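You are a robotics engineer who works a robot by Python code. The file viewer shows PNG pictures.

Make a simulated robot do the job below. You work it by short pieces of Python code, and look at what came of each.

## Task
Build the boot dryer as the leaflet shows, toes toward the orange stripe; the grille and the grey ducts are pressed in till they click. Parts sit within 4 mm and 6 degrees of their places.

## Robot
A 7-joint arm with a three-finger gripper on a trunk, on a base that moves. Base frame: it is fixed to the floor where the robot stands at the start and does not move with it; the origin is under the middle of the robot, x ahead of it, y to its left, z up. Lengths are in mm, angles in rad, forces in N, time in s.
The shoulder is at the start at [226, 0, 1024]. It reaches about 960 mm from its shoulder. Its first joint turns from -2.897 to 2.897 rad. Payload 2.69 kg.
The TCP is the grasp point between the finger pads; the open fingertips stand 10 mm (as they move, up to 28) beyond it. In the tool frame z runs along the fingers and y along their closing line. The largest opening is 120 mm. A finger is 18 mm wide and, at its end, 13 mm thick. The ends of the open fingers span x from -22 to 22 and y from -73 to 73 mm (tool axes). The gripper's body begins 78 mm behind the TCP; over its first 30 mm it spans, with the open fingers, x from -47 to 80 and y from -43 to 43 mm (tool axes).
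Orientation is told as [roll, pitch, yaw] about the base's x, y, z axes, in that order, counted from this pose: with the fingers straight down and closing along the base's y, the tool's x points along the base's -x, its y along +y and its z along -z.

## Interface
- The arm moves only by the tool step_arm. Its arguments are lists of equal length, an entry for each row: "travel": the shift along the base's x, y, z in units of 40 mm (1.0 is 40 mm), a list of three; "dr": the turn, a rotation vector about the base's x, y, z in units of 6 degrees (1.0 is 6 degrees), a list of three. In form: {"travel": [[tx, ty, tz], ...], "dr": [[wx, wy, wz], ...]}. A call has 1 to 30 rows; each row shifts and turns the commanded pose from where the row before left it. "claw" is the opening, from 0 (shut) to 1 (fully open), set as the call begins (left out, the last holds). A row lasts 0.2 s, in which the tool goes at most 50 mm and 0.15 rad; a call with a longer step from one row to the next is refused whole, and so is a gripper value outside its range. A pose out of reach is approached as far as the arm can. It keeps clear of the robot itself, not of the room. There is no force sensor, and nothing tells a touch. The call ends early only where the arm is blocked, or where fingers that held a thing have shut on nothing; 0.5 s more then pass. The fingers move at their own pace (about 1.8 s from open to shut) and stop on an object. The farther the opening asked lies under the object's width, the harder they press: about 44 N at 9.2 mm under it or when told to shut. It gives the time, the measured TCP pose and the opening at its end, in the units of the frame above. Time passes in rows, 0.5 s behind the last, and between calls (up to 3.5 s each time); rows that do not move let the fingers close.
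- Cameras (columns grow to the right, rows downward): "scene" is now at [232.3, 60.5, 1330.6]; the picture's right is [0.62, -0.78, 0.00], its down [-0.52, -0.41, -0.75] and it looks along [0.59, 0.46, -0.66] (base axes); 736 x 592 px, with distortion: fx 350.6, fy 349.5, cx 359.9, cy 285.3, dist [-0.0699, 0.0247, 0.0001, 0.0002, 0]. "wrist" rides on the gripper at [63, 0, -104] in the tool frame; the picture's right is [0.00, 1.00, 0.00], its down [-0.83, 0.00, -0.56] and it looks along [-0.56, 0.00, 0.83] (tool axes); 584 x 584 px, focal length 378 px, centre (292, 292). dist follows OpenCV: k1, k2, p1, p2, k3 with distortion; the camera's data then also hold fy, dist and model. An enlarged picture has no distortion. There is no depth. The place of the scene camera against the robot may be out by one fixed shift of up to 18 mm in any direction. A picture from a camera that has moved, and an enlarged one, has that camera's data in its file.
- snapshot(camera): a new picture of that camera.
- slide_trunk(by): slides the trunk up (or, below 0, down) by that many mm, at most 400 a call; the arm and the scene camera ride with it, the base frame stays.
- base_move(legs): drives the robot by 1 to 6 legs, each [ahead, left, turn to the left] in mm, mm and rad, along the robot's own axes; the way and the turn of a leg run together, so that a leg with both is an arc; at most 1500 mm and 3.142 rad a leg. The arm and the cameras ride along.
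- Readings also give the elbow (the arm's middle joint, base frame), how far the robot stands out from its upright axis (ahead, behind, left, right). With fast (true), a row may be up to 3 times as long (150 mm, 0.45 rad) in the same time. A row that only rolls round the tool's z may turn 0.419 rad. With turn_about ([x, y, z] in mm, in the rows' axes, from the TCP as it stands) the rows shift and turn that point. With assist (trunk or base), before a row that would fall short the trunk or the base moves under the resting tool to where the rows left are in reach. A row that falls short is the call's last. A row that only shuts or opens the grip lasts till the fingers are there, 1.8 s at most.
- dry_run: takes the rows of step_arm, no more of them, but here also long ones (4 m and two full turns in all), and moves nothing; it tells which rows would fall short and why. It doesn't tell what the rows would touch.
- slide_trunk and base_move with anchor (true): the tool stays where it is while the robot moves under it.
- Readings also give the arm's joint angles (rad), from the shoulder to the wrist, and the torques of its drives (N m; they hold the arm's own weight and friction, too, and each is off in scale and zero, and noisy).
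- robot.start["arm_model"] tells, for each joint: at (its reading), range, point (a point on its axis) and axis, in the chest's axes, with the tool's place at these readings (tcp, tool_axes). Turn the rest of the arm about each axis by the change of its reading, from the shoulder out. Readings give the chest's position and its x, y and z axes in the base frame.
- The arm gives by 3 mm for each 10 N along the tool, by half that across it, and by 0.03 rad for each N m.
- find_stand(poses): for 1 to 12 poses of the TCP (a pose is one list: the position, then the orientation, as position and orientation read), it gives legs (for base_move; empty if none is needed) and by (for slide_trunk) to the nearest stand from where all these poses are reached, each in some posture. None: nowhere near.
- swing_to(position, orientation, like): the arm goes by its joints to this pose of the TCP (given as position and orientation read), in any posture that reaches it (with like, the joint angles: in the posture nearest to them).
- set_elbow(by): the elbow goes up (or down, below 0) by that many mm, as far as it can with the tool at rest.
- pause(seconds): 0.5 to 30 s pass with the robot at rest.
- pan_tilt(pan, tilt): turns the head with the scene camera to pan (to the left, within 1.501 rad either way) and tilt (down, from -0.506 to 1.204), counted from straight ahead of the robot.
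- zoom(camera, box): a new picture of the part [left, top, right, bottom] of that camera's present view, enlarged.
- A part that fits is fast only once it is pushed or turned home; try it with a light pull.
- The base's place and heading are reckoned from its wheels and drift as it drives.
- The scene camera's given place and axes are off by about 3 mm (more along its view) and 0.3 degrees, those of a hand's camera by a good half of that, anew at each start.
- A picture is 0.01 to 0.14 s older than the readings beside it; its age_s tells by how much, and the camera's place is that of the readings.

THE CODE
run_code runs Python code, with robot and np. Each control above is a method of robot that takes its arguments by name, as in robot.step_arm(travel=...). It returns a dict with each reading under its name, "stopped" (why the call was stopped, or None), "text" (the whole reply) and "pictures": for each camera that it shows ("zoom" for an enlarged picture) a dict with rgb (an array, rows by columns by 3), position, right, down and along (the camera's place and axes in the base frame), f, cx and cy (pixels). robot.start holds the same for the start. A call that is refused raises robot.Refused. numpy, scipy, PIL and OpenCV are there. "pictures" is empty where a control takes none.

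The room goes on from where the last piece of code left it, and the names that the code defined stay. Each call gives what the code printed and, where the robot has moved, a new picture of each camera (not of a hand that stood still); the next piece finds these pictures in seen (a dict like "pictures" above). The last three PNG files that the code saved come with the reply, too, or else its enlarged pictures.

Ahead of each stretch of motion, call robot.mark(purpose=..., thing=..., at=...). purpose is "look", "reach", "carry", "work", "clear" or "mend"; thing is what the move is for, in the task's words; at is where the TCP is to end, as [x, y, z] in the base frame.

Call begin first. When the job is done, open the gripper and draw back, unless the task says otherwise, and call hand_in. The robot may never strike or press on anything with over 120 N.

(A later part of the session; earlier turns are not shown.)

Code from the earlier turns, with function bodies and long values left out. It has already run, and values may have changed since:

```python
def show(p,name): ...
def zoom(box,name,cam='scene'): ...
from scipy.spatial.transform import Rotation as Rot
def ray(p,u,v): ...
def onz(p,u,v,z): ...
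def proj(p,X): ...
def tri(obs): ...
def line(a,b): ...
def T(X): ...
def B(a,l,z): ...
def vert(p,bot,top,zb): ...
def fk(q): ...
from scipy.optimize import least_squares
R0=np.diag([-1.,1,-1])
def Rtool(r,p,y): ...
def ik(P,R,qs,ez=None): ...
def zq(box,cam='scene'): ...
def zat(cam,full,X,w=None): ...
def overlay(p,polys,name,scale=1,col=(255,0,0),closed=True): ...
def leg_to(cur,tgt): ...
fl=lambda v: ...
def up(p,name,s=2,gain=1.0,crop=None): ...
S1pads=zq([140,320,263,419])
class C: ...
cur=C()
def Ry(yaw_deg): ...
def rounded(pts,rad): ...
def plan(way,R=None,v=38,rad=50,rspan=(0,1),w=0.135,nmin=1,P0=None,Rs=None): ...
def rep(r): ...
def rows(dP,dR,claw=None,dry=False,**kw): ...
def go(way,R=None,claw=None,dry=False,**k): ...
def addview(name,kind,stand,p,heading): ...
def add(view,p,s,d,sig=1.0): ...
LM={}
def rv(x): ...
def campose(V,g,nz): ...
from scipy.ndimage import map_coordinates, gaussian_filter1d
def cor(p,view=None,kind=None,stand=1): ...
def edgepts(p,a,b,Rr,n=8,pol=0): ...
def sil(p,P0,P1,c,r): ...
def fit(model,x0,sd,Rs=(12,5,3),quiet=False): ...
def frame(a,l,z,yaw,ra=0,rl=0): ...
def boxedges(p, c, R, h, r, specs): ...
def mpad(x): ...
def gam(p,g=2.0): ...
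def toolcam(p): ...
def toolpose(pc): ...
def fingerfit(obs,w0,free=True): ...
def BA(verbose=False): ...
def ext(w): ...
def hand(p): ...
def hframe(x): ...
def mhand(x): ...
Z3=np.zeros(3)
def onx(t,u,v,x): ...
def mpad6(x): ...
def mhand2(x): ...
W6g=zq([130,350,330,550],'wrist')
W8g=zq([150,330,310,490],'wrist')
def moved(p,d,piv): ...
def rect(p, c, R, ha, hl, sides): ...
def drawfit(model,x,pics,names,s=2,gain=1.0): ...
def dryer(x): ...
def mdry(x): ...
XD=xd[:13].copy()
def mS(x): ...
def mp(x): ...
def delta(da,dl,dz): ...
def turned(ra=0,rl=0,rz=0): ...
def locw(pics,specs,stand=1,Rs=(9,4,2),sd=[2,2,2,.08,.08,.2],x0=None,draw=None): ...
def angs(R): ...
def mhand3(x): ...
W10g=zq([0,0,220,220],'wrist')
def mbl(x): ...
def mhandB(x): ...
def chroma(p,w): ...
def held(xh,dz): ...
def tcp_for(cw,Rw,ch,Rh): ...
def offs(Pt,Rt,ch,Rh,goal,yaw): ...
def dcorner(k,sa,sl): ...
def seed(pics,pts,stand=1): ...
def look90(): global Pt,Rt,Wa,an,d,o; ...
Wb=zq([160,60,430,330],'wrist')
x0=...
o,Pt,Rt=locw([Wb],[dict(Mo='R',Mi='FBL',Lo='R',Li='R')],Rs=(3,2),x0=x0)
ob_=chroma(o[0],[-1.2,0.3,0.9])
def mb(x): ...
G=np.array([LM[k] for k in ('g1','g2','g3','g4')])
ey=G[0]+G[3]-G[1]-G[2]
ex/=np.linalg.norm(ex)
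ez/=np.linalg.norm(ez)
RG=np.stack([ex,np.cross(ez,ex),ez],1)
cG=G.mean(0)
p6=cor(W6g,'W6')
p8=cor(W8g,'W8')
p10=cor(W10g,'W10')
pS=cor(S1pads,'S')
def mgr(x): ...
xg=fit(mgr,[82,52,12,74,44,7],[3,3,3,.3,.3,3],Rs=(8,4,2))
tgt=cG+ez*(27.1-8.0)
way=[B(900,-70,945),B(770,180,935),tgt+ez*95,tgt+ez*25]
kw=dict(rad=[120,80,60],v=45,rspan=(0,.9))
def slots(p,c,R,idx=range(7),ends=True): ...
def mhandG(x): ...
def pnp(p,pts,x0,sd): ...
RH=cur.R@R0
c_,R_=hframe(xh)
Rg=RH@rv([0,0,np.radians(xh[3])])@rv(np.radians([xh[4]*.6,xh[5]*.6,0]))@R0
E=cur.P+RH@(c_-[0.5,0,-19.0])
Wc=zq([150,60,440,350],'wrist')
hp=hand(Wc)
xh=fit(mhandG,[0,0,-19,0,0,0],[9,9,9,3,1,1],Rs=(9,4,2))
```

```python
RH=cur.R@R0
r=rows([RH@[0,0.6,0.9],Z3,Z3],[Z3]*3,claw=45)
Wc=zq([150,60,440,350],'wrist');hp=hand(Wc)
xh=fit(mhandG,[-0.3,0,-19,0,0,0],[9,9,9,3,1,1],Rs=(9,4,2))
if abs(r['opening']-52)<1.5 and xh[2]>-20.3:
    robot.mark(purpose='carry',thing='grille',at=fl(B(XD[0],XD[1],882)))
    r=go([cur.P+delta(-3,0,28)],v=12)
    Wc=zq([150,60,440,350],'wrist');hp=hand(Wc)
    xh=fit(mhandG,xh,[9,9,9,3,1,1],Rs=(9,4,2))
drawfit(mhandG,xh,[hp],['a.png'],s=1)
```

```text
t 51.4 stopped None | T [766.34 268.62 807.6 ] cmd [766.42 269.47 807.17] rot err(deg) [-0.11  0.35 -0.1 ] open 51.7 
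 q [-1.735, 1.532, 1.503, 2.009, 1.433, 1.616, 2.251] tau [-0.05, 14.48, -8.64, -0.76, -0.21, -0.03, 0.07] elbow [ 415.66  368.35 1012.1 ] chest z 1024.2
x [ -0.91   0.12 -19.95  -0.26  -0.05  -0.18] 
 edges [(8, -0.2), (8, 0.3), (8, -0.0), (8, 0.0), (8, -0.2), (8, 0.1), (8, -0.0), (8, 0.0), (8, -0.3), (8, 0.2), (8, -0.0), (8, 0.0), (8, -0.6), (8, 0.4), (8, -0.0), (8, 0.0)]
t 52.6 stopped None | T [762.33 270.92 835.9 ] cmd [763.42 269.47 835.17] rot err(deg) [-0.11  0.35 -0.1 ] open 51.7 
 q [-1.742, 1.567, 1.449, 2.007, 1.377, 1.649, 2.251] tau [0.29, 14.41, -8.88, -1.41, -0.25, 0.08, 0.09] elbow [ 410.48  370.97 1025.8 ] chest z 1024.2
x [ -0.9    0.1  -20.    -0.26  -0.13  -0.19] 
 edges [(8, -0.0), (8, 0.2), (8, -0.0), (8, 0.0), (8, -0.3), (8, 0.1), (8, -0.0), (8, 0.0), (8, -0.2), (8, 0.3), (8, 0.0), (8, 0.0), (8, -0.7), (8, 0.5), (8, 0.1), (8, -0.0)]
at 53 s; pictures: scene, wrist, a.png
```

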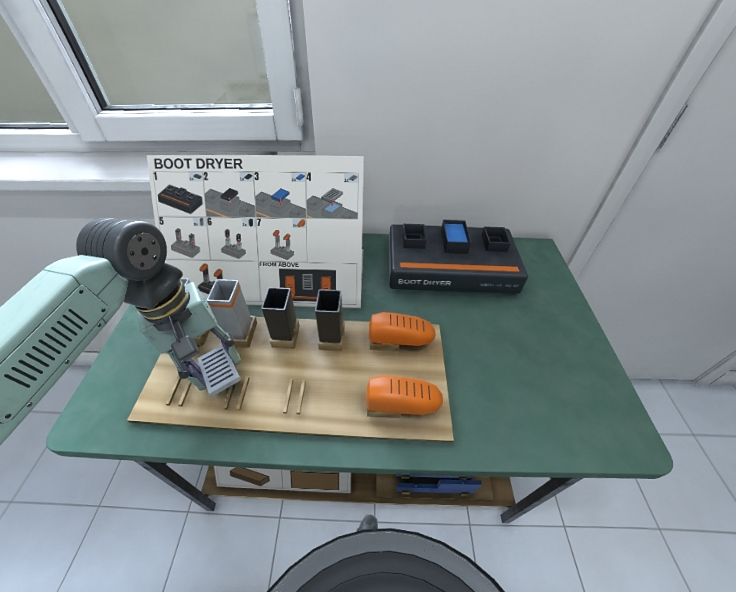

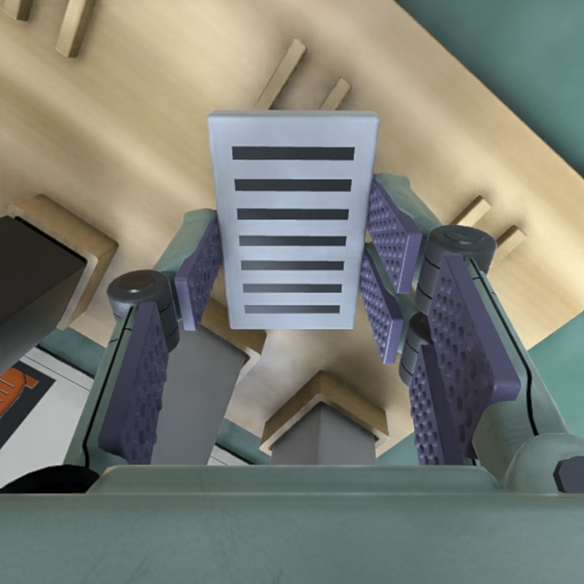

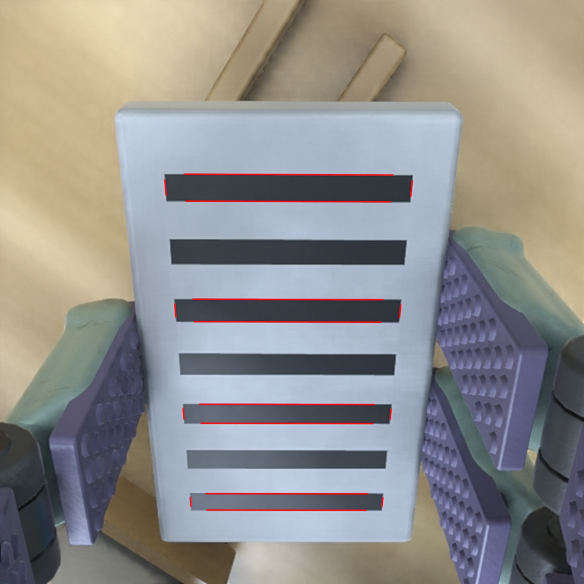

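```python
ch,Rh=held(xh,-10.1)
cw,Rw=frame(XD[0]+0.5,XD[1],XD[2]+15,XD[3]-0.3)
Pg,Rg=tcp_for(cw,Rw,ch,Rh);print(T(Pg))
way=[B(755,245,890),B(770,50,922),B(860,-90,930),Pg+[0,0,30],Pg]
kw=dict(rad=[50,100,90,35],rspan=(.05,.8),v=33)
r=go(way,Rg,**kw)
Wa=[zq(b,'wrist') for b in ([150,60,440,350],[0,100,200,300],[400,100,584,284])]
hp=hand(Wa[0]);xh=fit(mhandG,xh,[9,9,9,3,1,1],Rs=(5,2))
SPG=[dict(),dict(Ro='FL',Ri='FBR'),dict(Lo=['F',('R',-.85,0)],Li=['F',('B',0.2,.85)])]
o,Pt,Rt=locw(Wa,SPG[:],Rs=(9,4,2))
def showloc(o,specs,names):
    c,R,cl,cr=dryer(XD);Ma,Ml,t,da,dl,dz,Sa,Sl,t2=XD[4:13]
    G={'Mo':(c,Ma/2,Ml/2),'Mi':(c,Ma/2-t,Ml/2-t),'Lo':(cl,Sa/2,Sl/2),'Li':(cl,Sa/2-t2,Sl/2-t2),'Ro':(cr,Sa/2,Sl/2),'Ri':(cr,Sa/2-t2,Sl/2-t2)}
    for p,sp,nm in zip(o,specs,names):
        E=[]
        for k,s in sp.items(): E+=rect(p,G[k][0],R,G[k][1],G[k][2],s)
        overlay(p,[np.array(e[1:3]) for e in E],nm,1,closed=False)
showloc(o[1:],SPG[1:],['a.png','b.png'])
ch,Rh=held(xh,-10.1);d,an=offs(Pt,Rt,ch,Rh,XD[:3],0)
Sb=zq([410,175,533,274]);up(Sb,'c.png',2,1.5)
```

```text
[1103.09 -170.42  897.56]
t 57.9 stopped None | T [1100.79 -170.46  899.3 ] cmd [1103.09 -170.42  897.56] rot err(deg) [-0.08  0.21  0.14] open 51.7 
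 q [-0.098, 1.756, 1.614, 0.688, 1.417, 1.691, 2.543] tau [-0.48, 24.09, -5.67, -1.81, -0.02, 0.07, 0.08] elbow [ 789.36    3.   1088.8 ] chest z 1024.1
x [ -0.88   0.11 -19.98  -0.27  -0.1   -0.18] 
 edges [(8, -0.1), (8, 0.3), (8, 0.0), (8, -0.0), (8, -0.2), (8, 0.3), (8, 0.0), (8, -0.0), (8, -0.2), (8, 0.3), (8, -0.0), (8, -0.0), (8, -0.5), (8, 0.4), (8, 0.1), (8, -0.0)]
x [ 0.54  0.65 -1.76 -0.02  0.   -0.01] 
 edges [0, 0, 0, (8, 0.0), (8, -0.1), (2, -1.0), (8, 0.1), 0, (8, 0.2)]
tool [1101.76 -170.3   897.51] cmd [1103.09 -170.42  897.56] rot [-0.06  0.11  0.51]
part [1100.76 -170.16  867.44] to go [  0.86  -0.09 -14.98] yaw,ra,rl [-0.52 -0.02  0.12] (dryer yaw -0.73 )
at 58 s; pictures: scene, wrist, a.png, b.png, c.png
```

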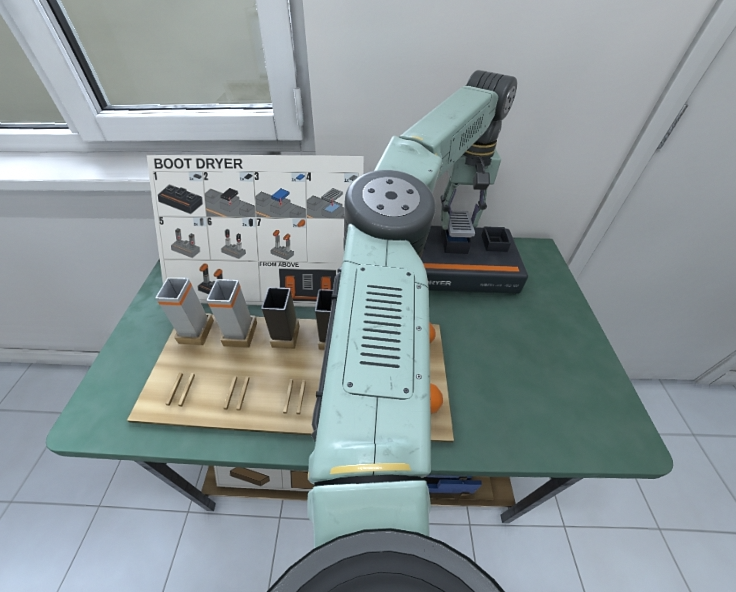

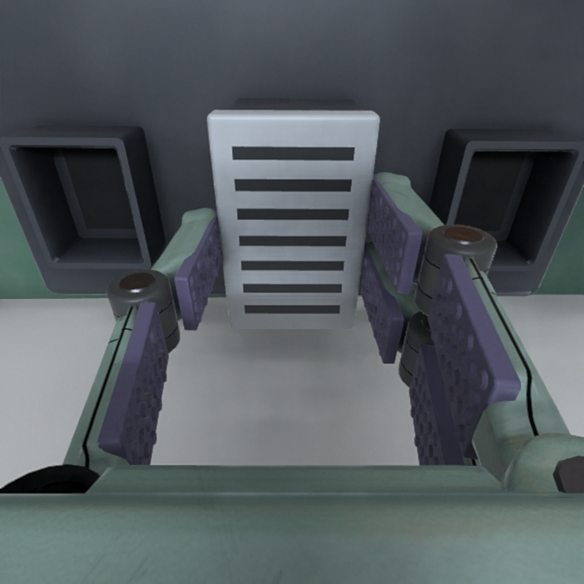

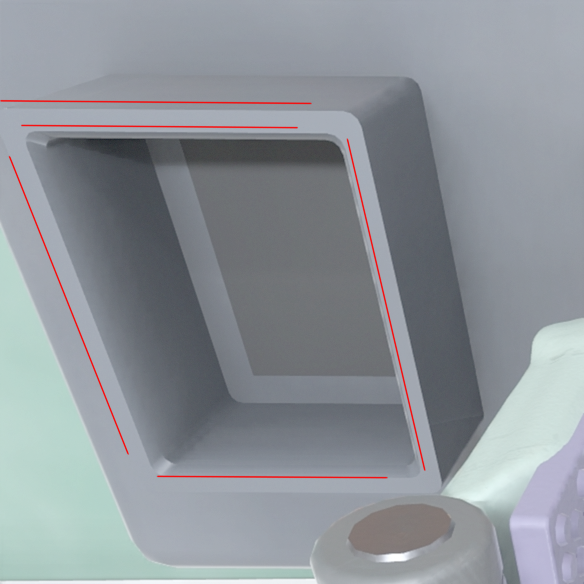

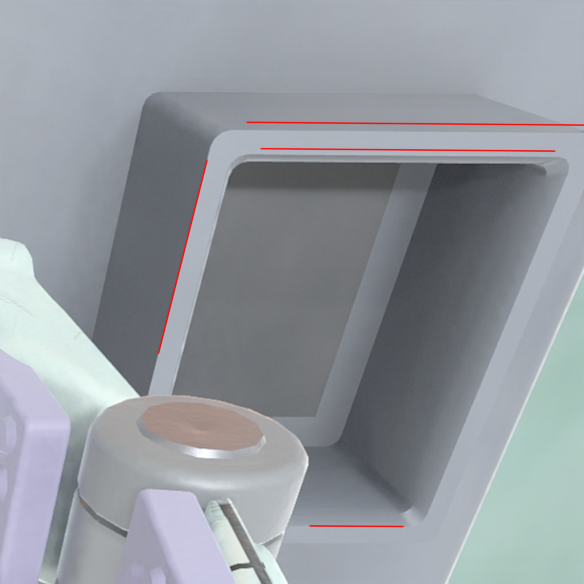

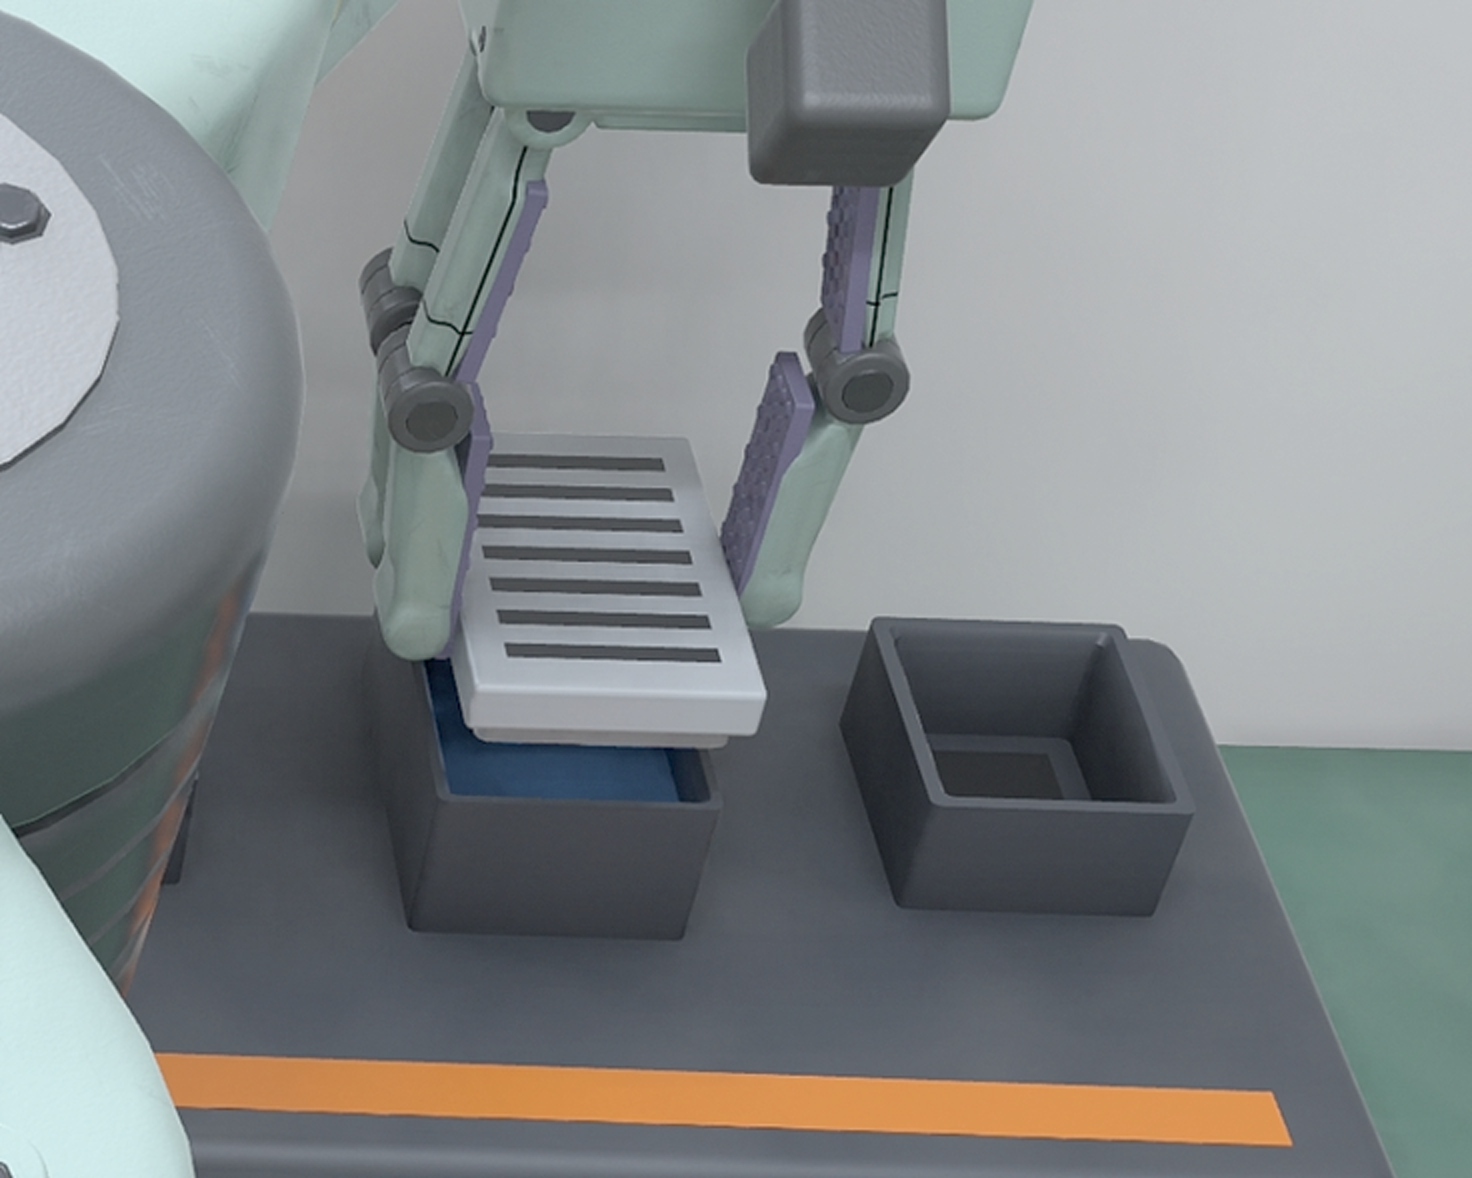

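```python
import itertools
def coarse(model,x0,idx,rng,step,Rr=30):
    x0=np.array(x0,float);us=(np.arange(4)+.5)/4
    def pts(x): return [proj(m[0],m[1]+us[:,None]*(m[2]-m[1])) for m in model(x)]
    ms=model(x0);P=pts(x0);D=[]
    for i in idx: x=x0.copy();x[i]+=0.1;D.append(pts(x))
    s=np.arange(-Rr,Rr+.01,.5);prof=[];J=[]
    for k,m in enumerate(ms):
        im=np.asarray(m[0]['rgb'],float);H,W=im.shape[:2];t=P[k][-1]-P[k][0];ln=np.linalg.norm(t);t/=ln;nn=np.array([-t[1],t[0]]);w=np.linspace(-1,1,7)*min(ln/6,8)
        for j,c in enumerate(P[k]):
            if not(4<c[0]<W-4 and 4<c[1]<H-4): continue
            G=c+s[:,None,None]*nn+w[None,:,None]*t-0.5
            pr=np.stack([map_coordinates(im[:,:,q],[G[...,1],G[...,0]],order=1,mode='nearest').mean(1) for q in range(3)],1)
            g=np.linalg.norm(gaussian_filter1d(pr,1.6,axis=0,order=1),axis=1)
            pk=np.zeros_like(g);ii=np.where((g[1:-1]>g[:-2])&(g[1:-1]>=g[2:]))[0]+1;pk[ii]=np.clip(g[ii]-0.3,0,2.5)
            prof.append(gaussian_filter1d(pk,2.5));J.append([(D[a][k][j]-c)@nn/0.1 for a in range(len(idx))])
    J=np.array(J);grid=np.array(list(itertools.product(*[np.arange(-r_,r_+1e-6,s_) for r_,s_ in zip(rng,step)])))
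    sh=grid@J.T;sc=sum(np.interp(sh[:,i],s,prof[i],left=0,right=0) for i in range(len(prof)))
    x=x0.copy();x[list(idx)]+=grid[np.argmax(sc)];return x
def locw(pics,specs,stand=1,sd=[2,2,2,.08,.08,.2],draw=None,extra=None):
    ps_=[gam(cor(p,kind='w',stand=stand)) for p in pics];piv=toolpose(ps_[0])[0]
    c,R,cl,cr=dryer(XD);Ma,Ml,t,da,dl,dz,Sa,Sl,t2=XD[4:13]
    G={'Mo':(c,Ma/2,Ml/2),'Mi':(c,Ma/2-t,Ml/2-t),'Lo':(cl,Sa/2,Sl/2),'Li':(cl,Sa/2-t2,Sl/2-t2),'Ro':(cr,Sa/2,Sl/2),'Ri':(cr,Sa/2-t2,Sl/2-t2)}
    def m(x):
        E=[]
        for p,sp in zip(ps_,specs):
            q=moved(p,x,piv)
            for k,s in sp.items(): E+=(s(q) if callable(s) else rect(q,G[k][0],R,G[k][1],G[k][2],s))
        return E
    x0=coarse(m,np.zeros(6),[0,1,2,5],[3,3,3,.2],[.33,.33,.33,.1])
    x=fit(m,x0,sd,Rs=(3,2))
    if draw: drawfit(m,x,[p for p,sp in zip(ps_,specs) if sp][:len(draw)],draw,s=1)
    out=[moved(p,x,piv) for p in ps_]
    for o in out: o.pop('base')
    Pt,Rt=toolpose(out[0]);print('tool',T(Pt),'cmd',T(cur.P),'rot',np.degrees(T(Rot.from_matrix(Rt@cur.R.T).as_rotvec())))
    return out,Pt,Rt
o,Pt,Rt=locw(Wa,SPG,draw=['a.png','b.png'])
d,an=offs(Pt,Rt,ch,Rh,XD[:3],0)
```

```text
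x [-0.21 -0.96  0.72 -0.    0.02 -0.  ] 
 edges [(8, 0.7), (8, -0.7), (8, -0.8), (8, 0.2), (8, 0.3), (8, 0.5), (8, 0.2), (8, -1.0), (8, 0.5)]
tool [1100.4  -171.45  900.  ] cmd [1103.09 -170.42  897.56] rot [-0.03  0.12  0.52]
part [1099.4  -171.3   869.93] to go [  2.23   1.04 -17.47] yaw,ra,rl [-0.52  0.    0.13] (dryer yaw -0.73 )
at 58 s; pictures: a.png, b.png
```

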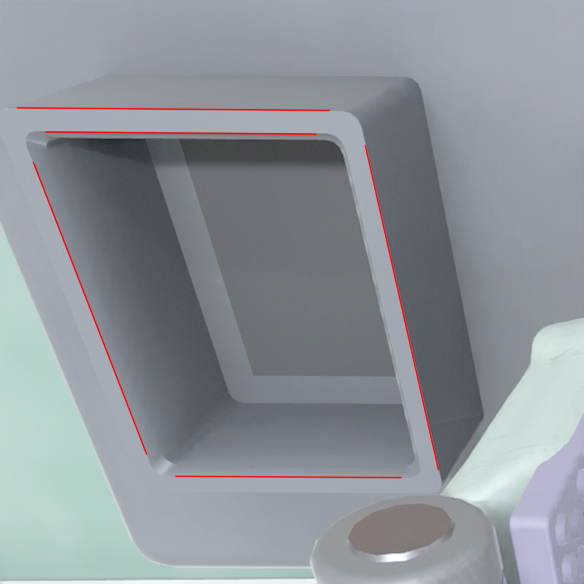

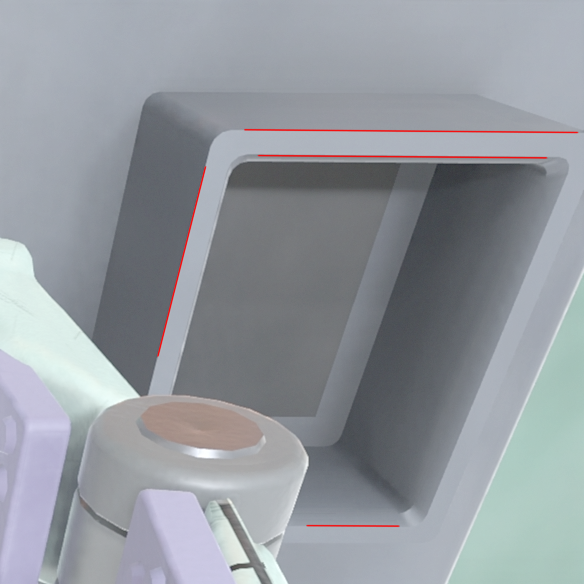

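```python
r=go([cur.P+delta(1.7,0.3,-6),cur.P+delta(1.7,0.3,-13.5)],turned(0,0,-0.15),v=6,rad=3,rspan=(0,.5))
SPG=[dict(),dict(Ro='FL',Ri=['F','B',('R',0,.85)]),dict(Lo=['F',('R',-.85,0)],Li=['F',('B',0.2,.85)])]
def lookG():
    global Wa,hp,xh,o,Pt,Rt,ch,Rh,d,an
    Wa=[zq(b,'wrist') for b in ([150,60,440,350],[0,115,200,315],[400,115,584,299])]
    hp=hand(Wa[0]);xh=fit(mhandG,coarse(mhandG,xh,[0,1,2],[2,2,4],[.33]*3),[9,9,9,3,2,2],Rs=(5,2),quiet=True);print('in hand',xh)
    o,Pt,Rt=locw(Wa,SPG,draw=['a.png','b.png'])
    ch,Rh=held(xh,-10.1);d,an=offs(Pt,Rt,ch,Rh,XD[:3],0)
    up(zq([420,195,500,259]),'c.png',1,1.5)
lookG()
```

```text
t 59.0 stopped None | T [1104.15 -170.36  884.5 ] cmd [1104.79 -170.12  884.06] rot err(deg) [-0.08  0.21  0.29] open 51.7 
 q [-0.093, 1.735, 1.623, 0.677, 1.424, 1.674, 2.552] tau [-0.58, 23.38, -4.92, -1.82, 0.26, -0.31, 0.0] elbow [ 791.75    2.45 1081.7 ] chest z 1024.1
in hand [ -0.87   0.11 -19.98  -0.26  -0.08  -0.18]
x [-1.17 -0.6  -0.94 -0.01  0.04  0.09] 
 edges [(6, 0.7), (8, -0.7), (7, -0.8), (8, 0.2), (8, 0.3), (6, 0.4), (8, 0.2), (7, -1.2), (8, 0.7)]
tool [1103.52 -170.4   885.64] cmd [1104.79 -170.12  884.06] rot [-0.01  0.14  0.64]
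part [1102.51 -170.23  855.56] to go [-0.88 -0.02 -3.1 ] yaw,ra,rl [-0.54  0.04  0.15] (dryer yaw -0.73 )
at 59 s; pictures: scene, wrist, a.png, b.png, c.png
```

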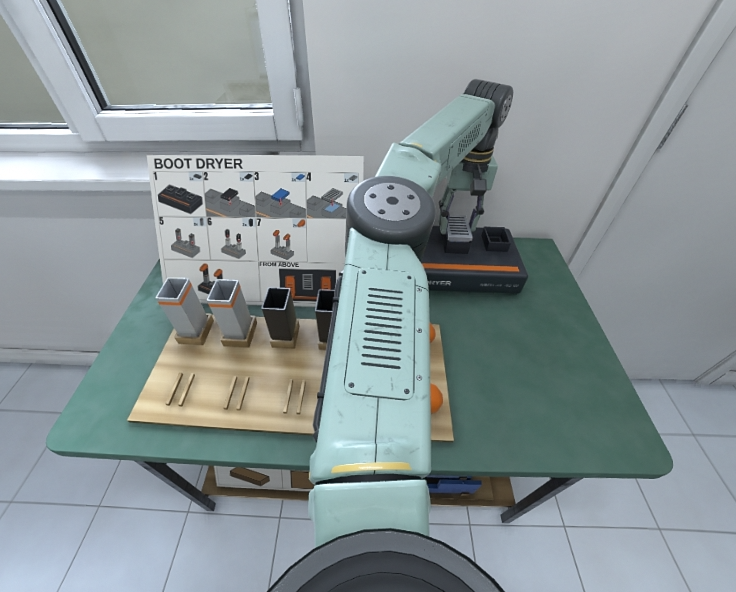

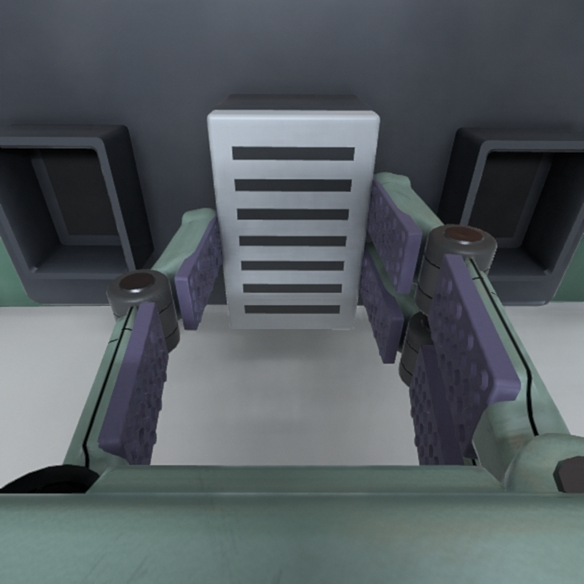

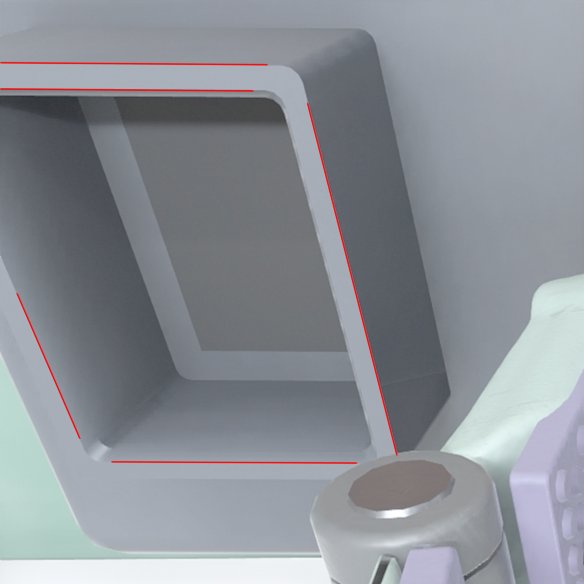

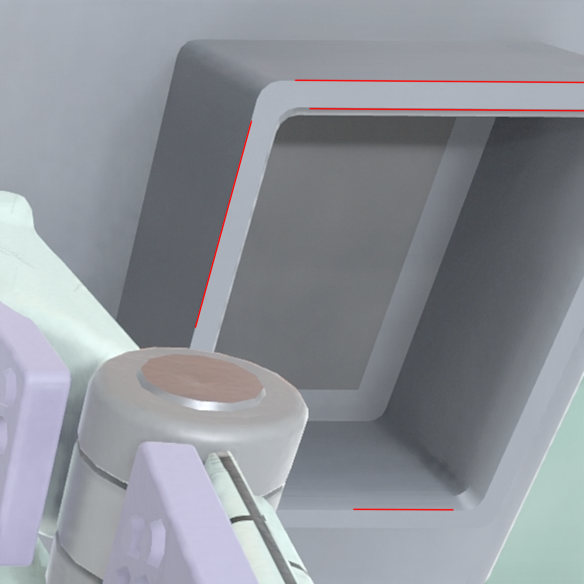

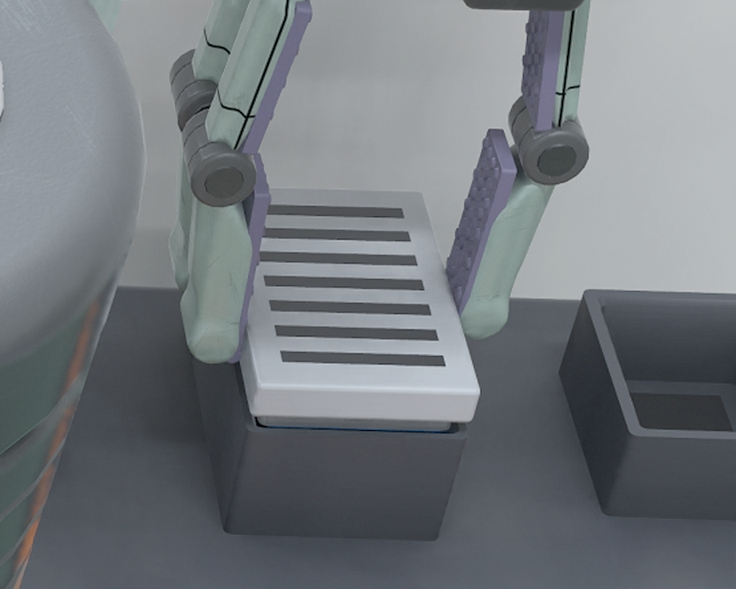

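```python
robot.mark(purpose='work',thing='grille',at=fl(cur.P+delta(-0.8,0,-3)))
r=rows([delta(-0.8,0,-1.5),delta(-0.3,0,-2.5),delta(0,0,-3),delta(0,0,-3),delta(0,0,-2)],[Z3]*5)
lookG()
```

```text
t 60.1 stopped None | T [1103.89 -170.9   881.3 ] cmd [1103.69 -170.12  872.06] rot err(deg) [-0.02 -0.14  0.29] open 51.7 
 q [-0.103, 1.73, 1.623, 0.702, 1.428, 1.662, 2.539] tau [-0.3, 13.0, -1.85, -0.46, -0.21, 0.71, 0.16] elbow [ 791.37    4.72 1078.  ] chest z 1024.1
in hand [ -0.84   0.09 -19.94  -0.25  -0.07   0.  ]
x [ 0.1  -0.77  1.32  0.01  0.13  0.09] 
 edges [(6, 0.6), (8, -0.9), (6, -1.0), (8, 0.2), (8, 0.4), (6, 0.5), (8, 0.3), (6, -1.2), (8, 0.5)]
tool [1102.49 -170.38  882.3 ] cmd [1103.69 -170.12  872.06] rot [-0.01 -0.24  0.64]
part [1101.67 -170.23  852.25] to go [-0.05 -0.02  0.21] yaw,ra,rl [-0.53  0.06 -0.05] (dryer yaw -0.73 )
at 60 s; pictures: scene, wrist, a.png, b.png, c.png
```

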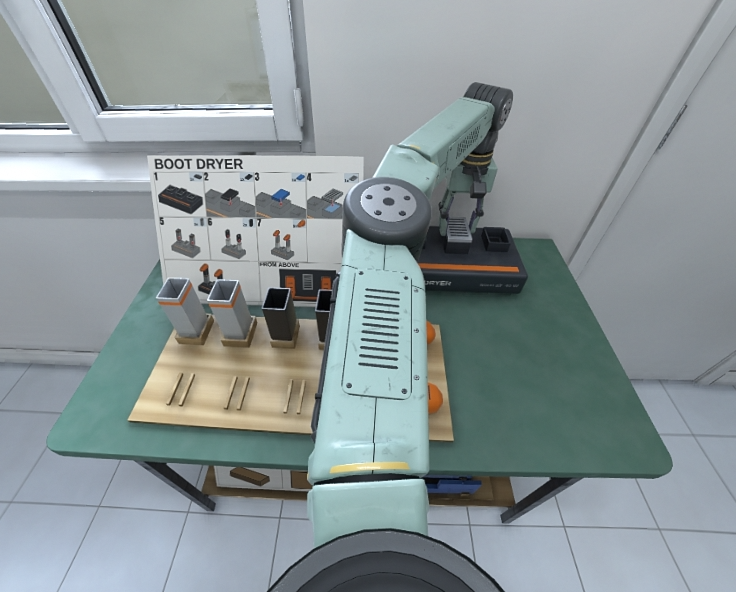

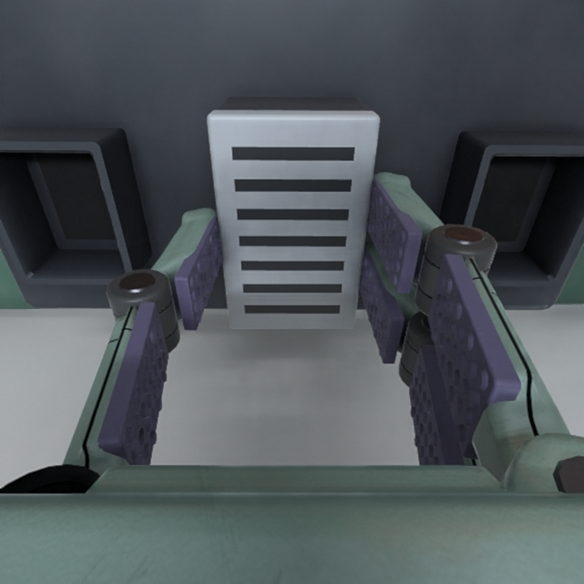

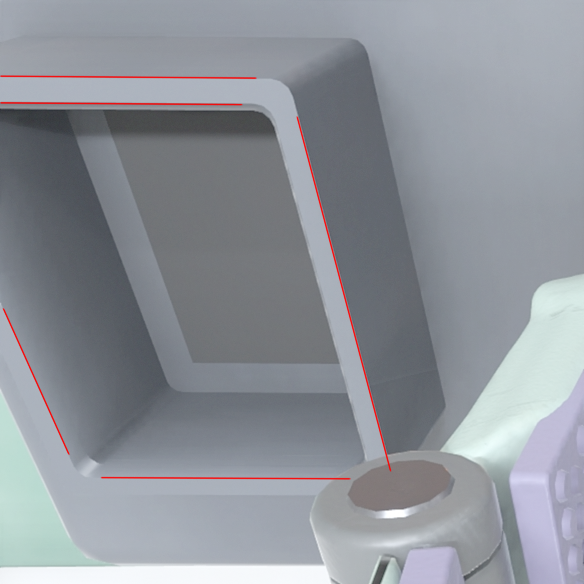

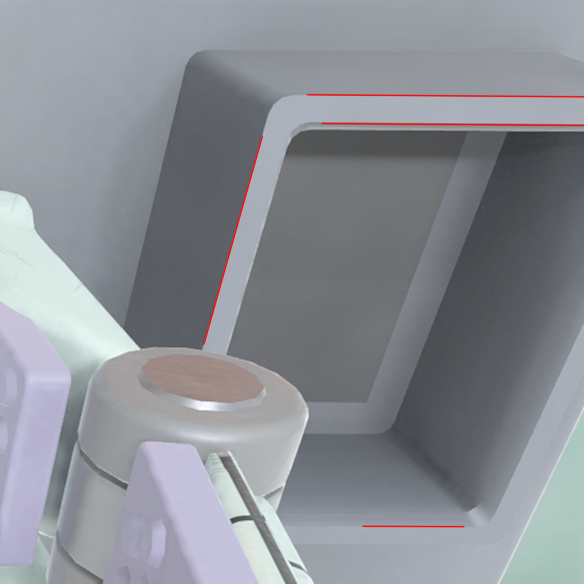

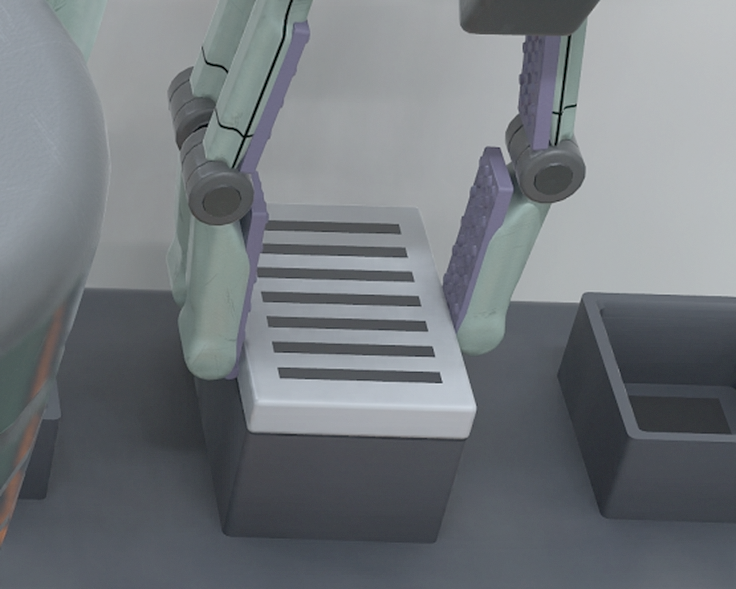

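```python
r=rows([delta(0,0,-4),delta(0,0,-4),delta(0,0,-0.1),delta(0,0,6),delta(0,0,8),delta(0,0,6),delta(0,0,3.3)],[Z3]*7)
lookG()
```

```text
t 62.1 stopped None | T [1103.11 -169.99  887.6 ] cmd [1103.69 -170.12  887.26] rot err(deg) [ 0.1   0.26 -0.23] open 51.7 
 q [-0.098, 1.74, 1.621, 0.689, 1.424, 1.676, 2.553] tau [0.02, 24.38, -5.44, -2.02, 0.09, 0.09, 0.01] elbow [ 791.39    2.61 1085.6 ] chest z 1024.2
in hand [ -0.83   0.1  -18.78  -0.09   0.03   0.1 ]
x [ 1.09  0.9   0.15  0.    0.04 -0.08] 
 edges [(6, 0.8), (8, -0.8), (7, -0.7), (8, 0.2), (8, 0.4), (7, 0.5), (8, 0.2), (7, -1.3), (8, 0.5)]
tool [1102.48 -169.91  887.96] cmd [1103.69 -170.12  887.26] rot [0.1  0.1  0.19]
part [1101.49 -169.68  859.09] to go [ 0.13 -0.58 -6.62] yaw,ra,rl [-0.82  0.26  0.4 ] (dryer yaw -0.73 )
at 62 s; pictures: scene, wrist, a.png, b.png, c.png
```

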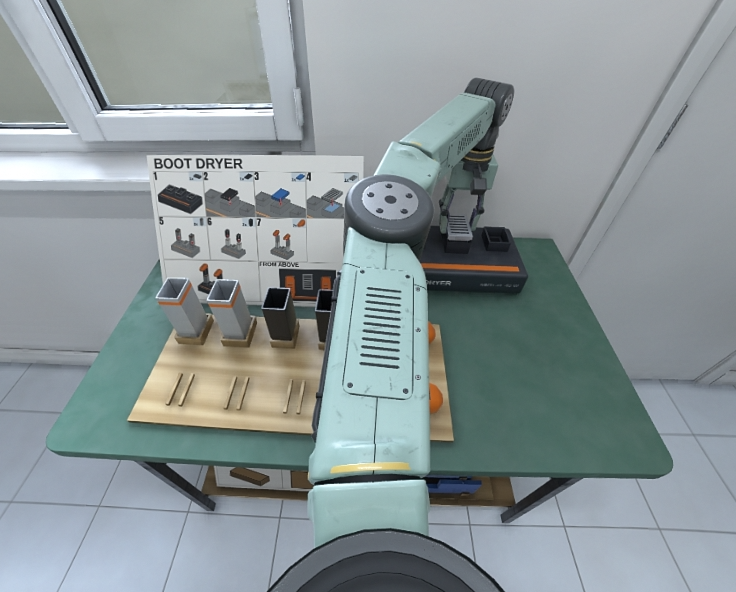

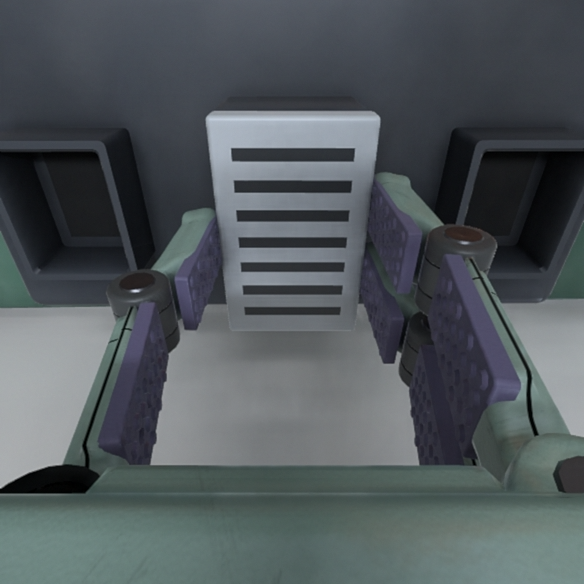

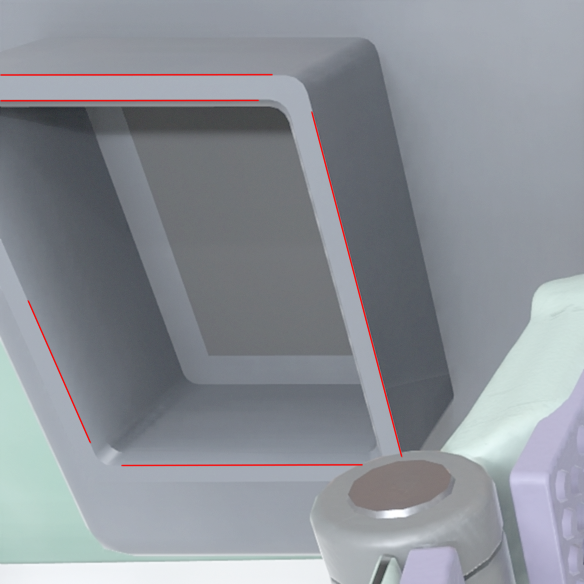

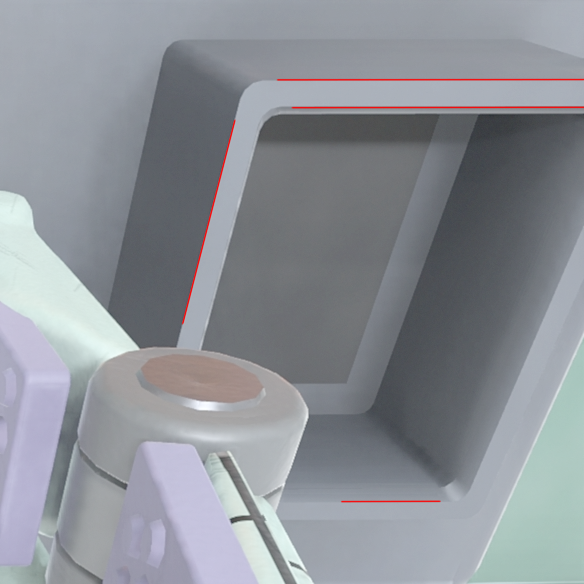

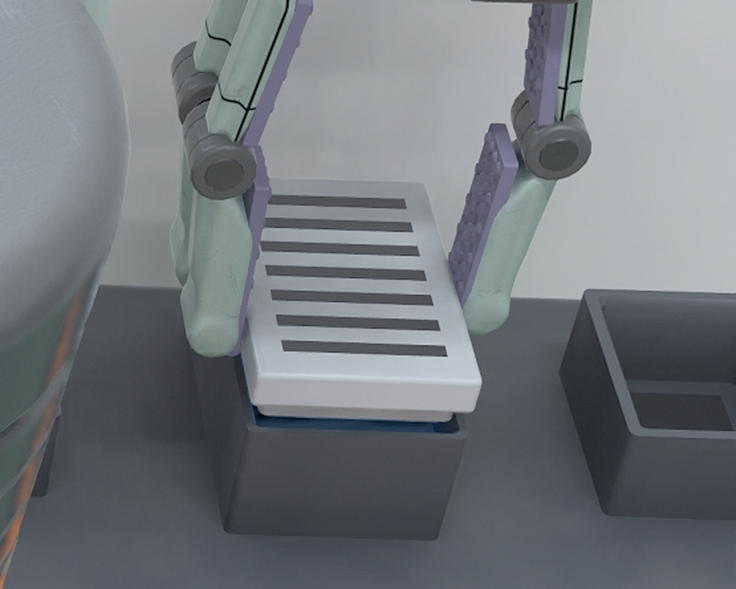

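```python
robot.mark(purpose='work',thing='grille',at=fl(cur.P+delta(0,0,-7)))
r=rows([delta(0,0,4),delta(0,0,4),delta(0,-0.3,-0.1),delta(0,0,-4),delta(0,0,-5),delta(0,0,-4),delta(0,0,-4),delta(0,0,-4),delta(0,0,-5),delta(0,0,-5),delta(0,0,-3)],[Z3]*11,claw=41)
lookG()
```

```text
t 64.5 stopped None | T [1101.81 -170.16  880.  ] cmd [1103.69 -170.42  861.16] rot err(deg) [-0.2  -0.65 -0.  ] open 51.7 
 q [-0.108, 1.726, 1.623, 0.712, 1.433, 1.653, 2.541] tau [0.29, 1.84, 1.8, 1.14, -0.66, 1.14, 0.0] elbow [ 790.1     5.53 1078.6 ] chest z 1024.6
in hand [ -0.77   0.08 -18.7   -0.11   0.12   0.38]
x [-0.52 -0.14  0.2   0.02  0.08 -0.06] 
 edges [(6, 0.5), (8, -0.8), (6, -1.0), (7, 0.2), (8, 0.5), (6, 0.5), (8, 0.2), (6, -1.2), (8, 0.3)]
tool [1102.33 -170.32  881.08] cmd [1103.69 -170.42  861.16] rot [-0.16 -0.56  0.26]
part [1101.68 -170.22  852.28] to go [-0.06 -0.03  0.18] yaw,ra,rl [-0.76  0.1   0.01] (dryer yaw -0.73 )
at 65 s; pictures: scene, wrist, a.png, b.png, c.png
```

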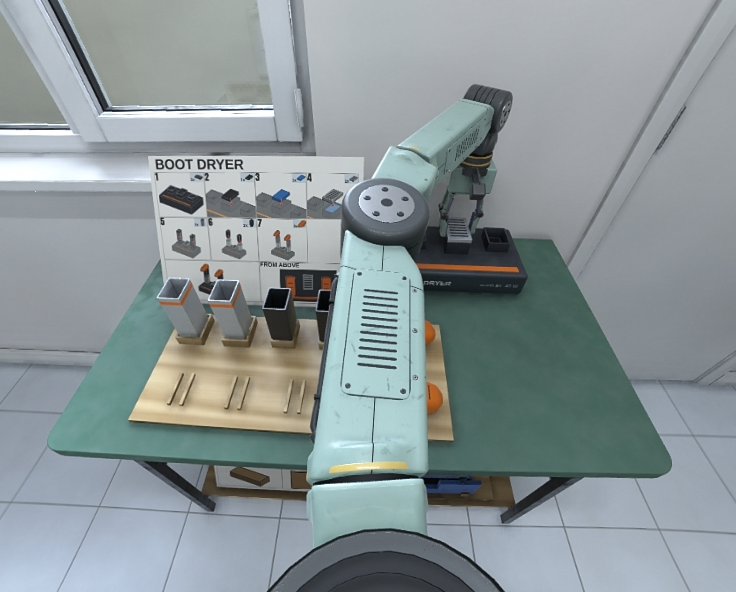

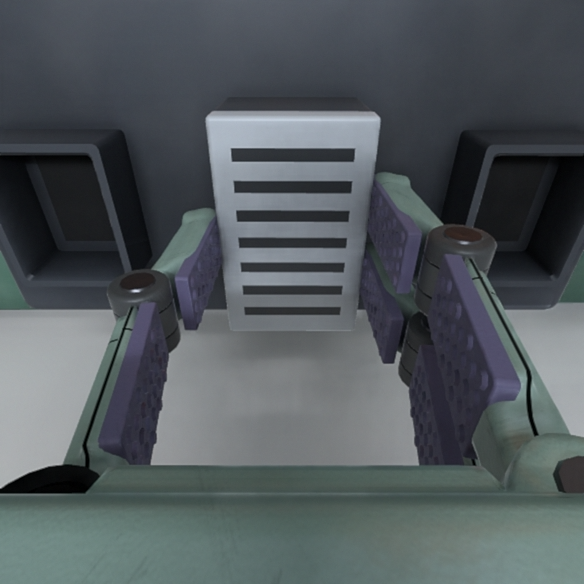

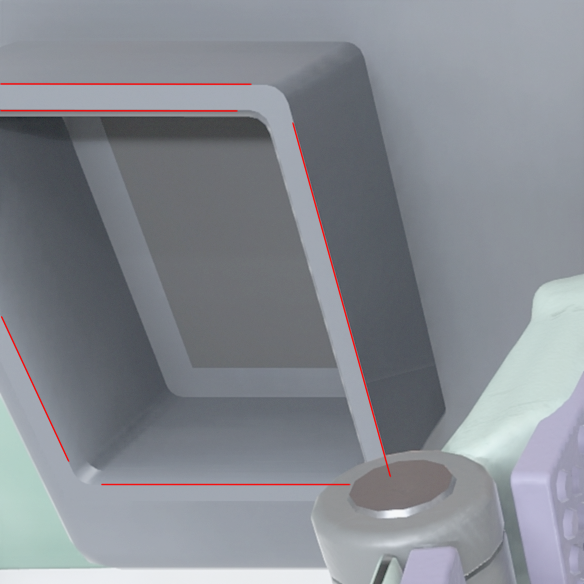

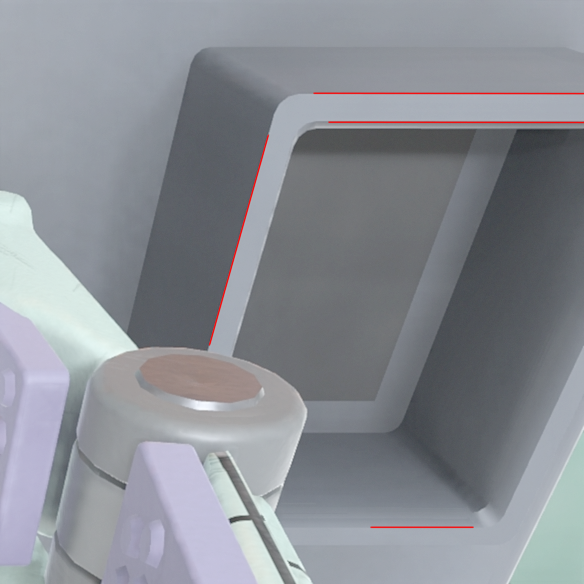

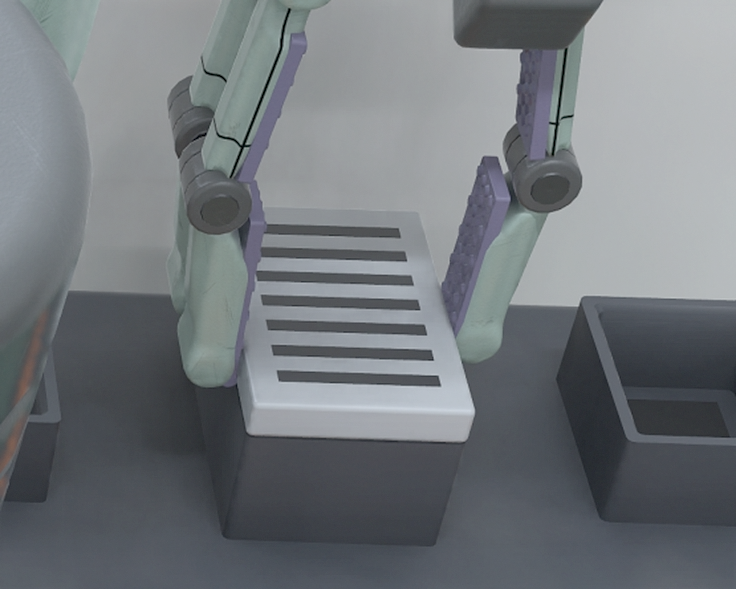

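```python
r=rows([delta(0,0,6),delta(0,0,8),delta(0,0,5),delta(0,0,2.5),delta(0,0,2)],[Z3]*5)
lookG()
```

```text
t 65.9 stopped None | T [1101.22 -169.55  885.6 ] cmd [1103.69 -170.42  884.66] rot err(deg) [ 0.04  0.21 -0.17] open 51.7 
 q [-0.106, 1.737, 1.62, 0.705, 1.424, 1.674, 2.545] tau [0.39, 24.23, -5.16, -2.11, 0.1, 0.08, 0.01] elbow [ 790.06    8.3  1082.6 ] chest z 1023.0
in hand [ -0.77   0.08 -18.68  -0.1    0.13   0.43]
x [-0.75  0.44  1.16  0.01  0.05  0.06] 
 edges [(6, 0.7), (8, -1.0), (7, -0.8), (7, 0.2), (8, 0.5), (7, 0.5), (8, 0.3), (7, -1.0), (8, 0.4)]
tool [1101.09 -169.48  885.7 ] cmd [1103.69 -170.42  884.66] rot [0.08 0.17 0.19]
part [1100.07 -169.25  856.93] to go [ 1.56 -1.   -4.47] yaw,ra,rl [-0.83  0.34  0.79] (dryer yaw -0.73 )
at 66 s; pictures: scene, wrist, a.png, b.png, c.png
```

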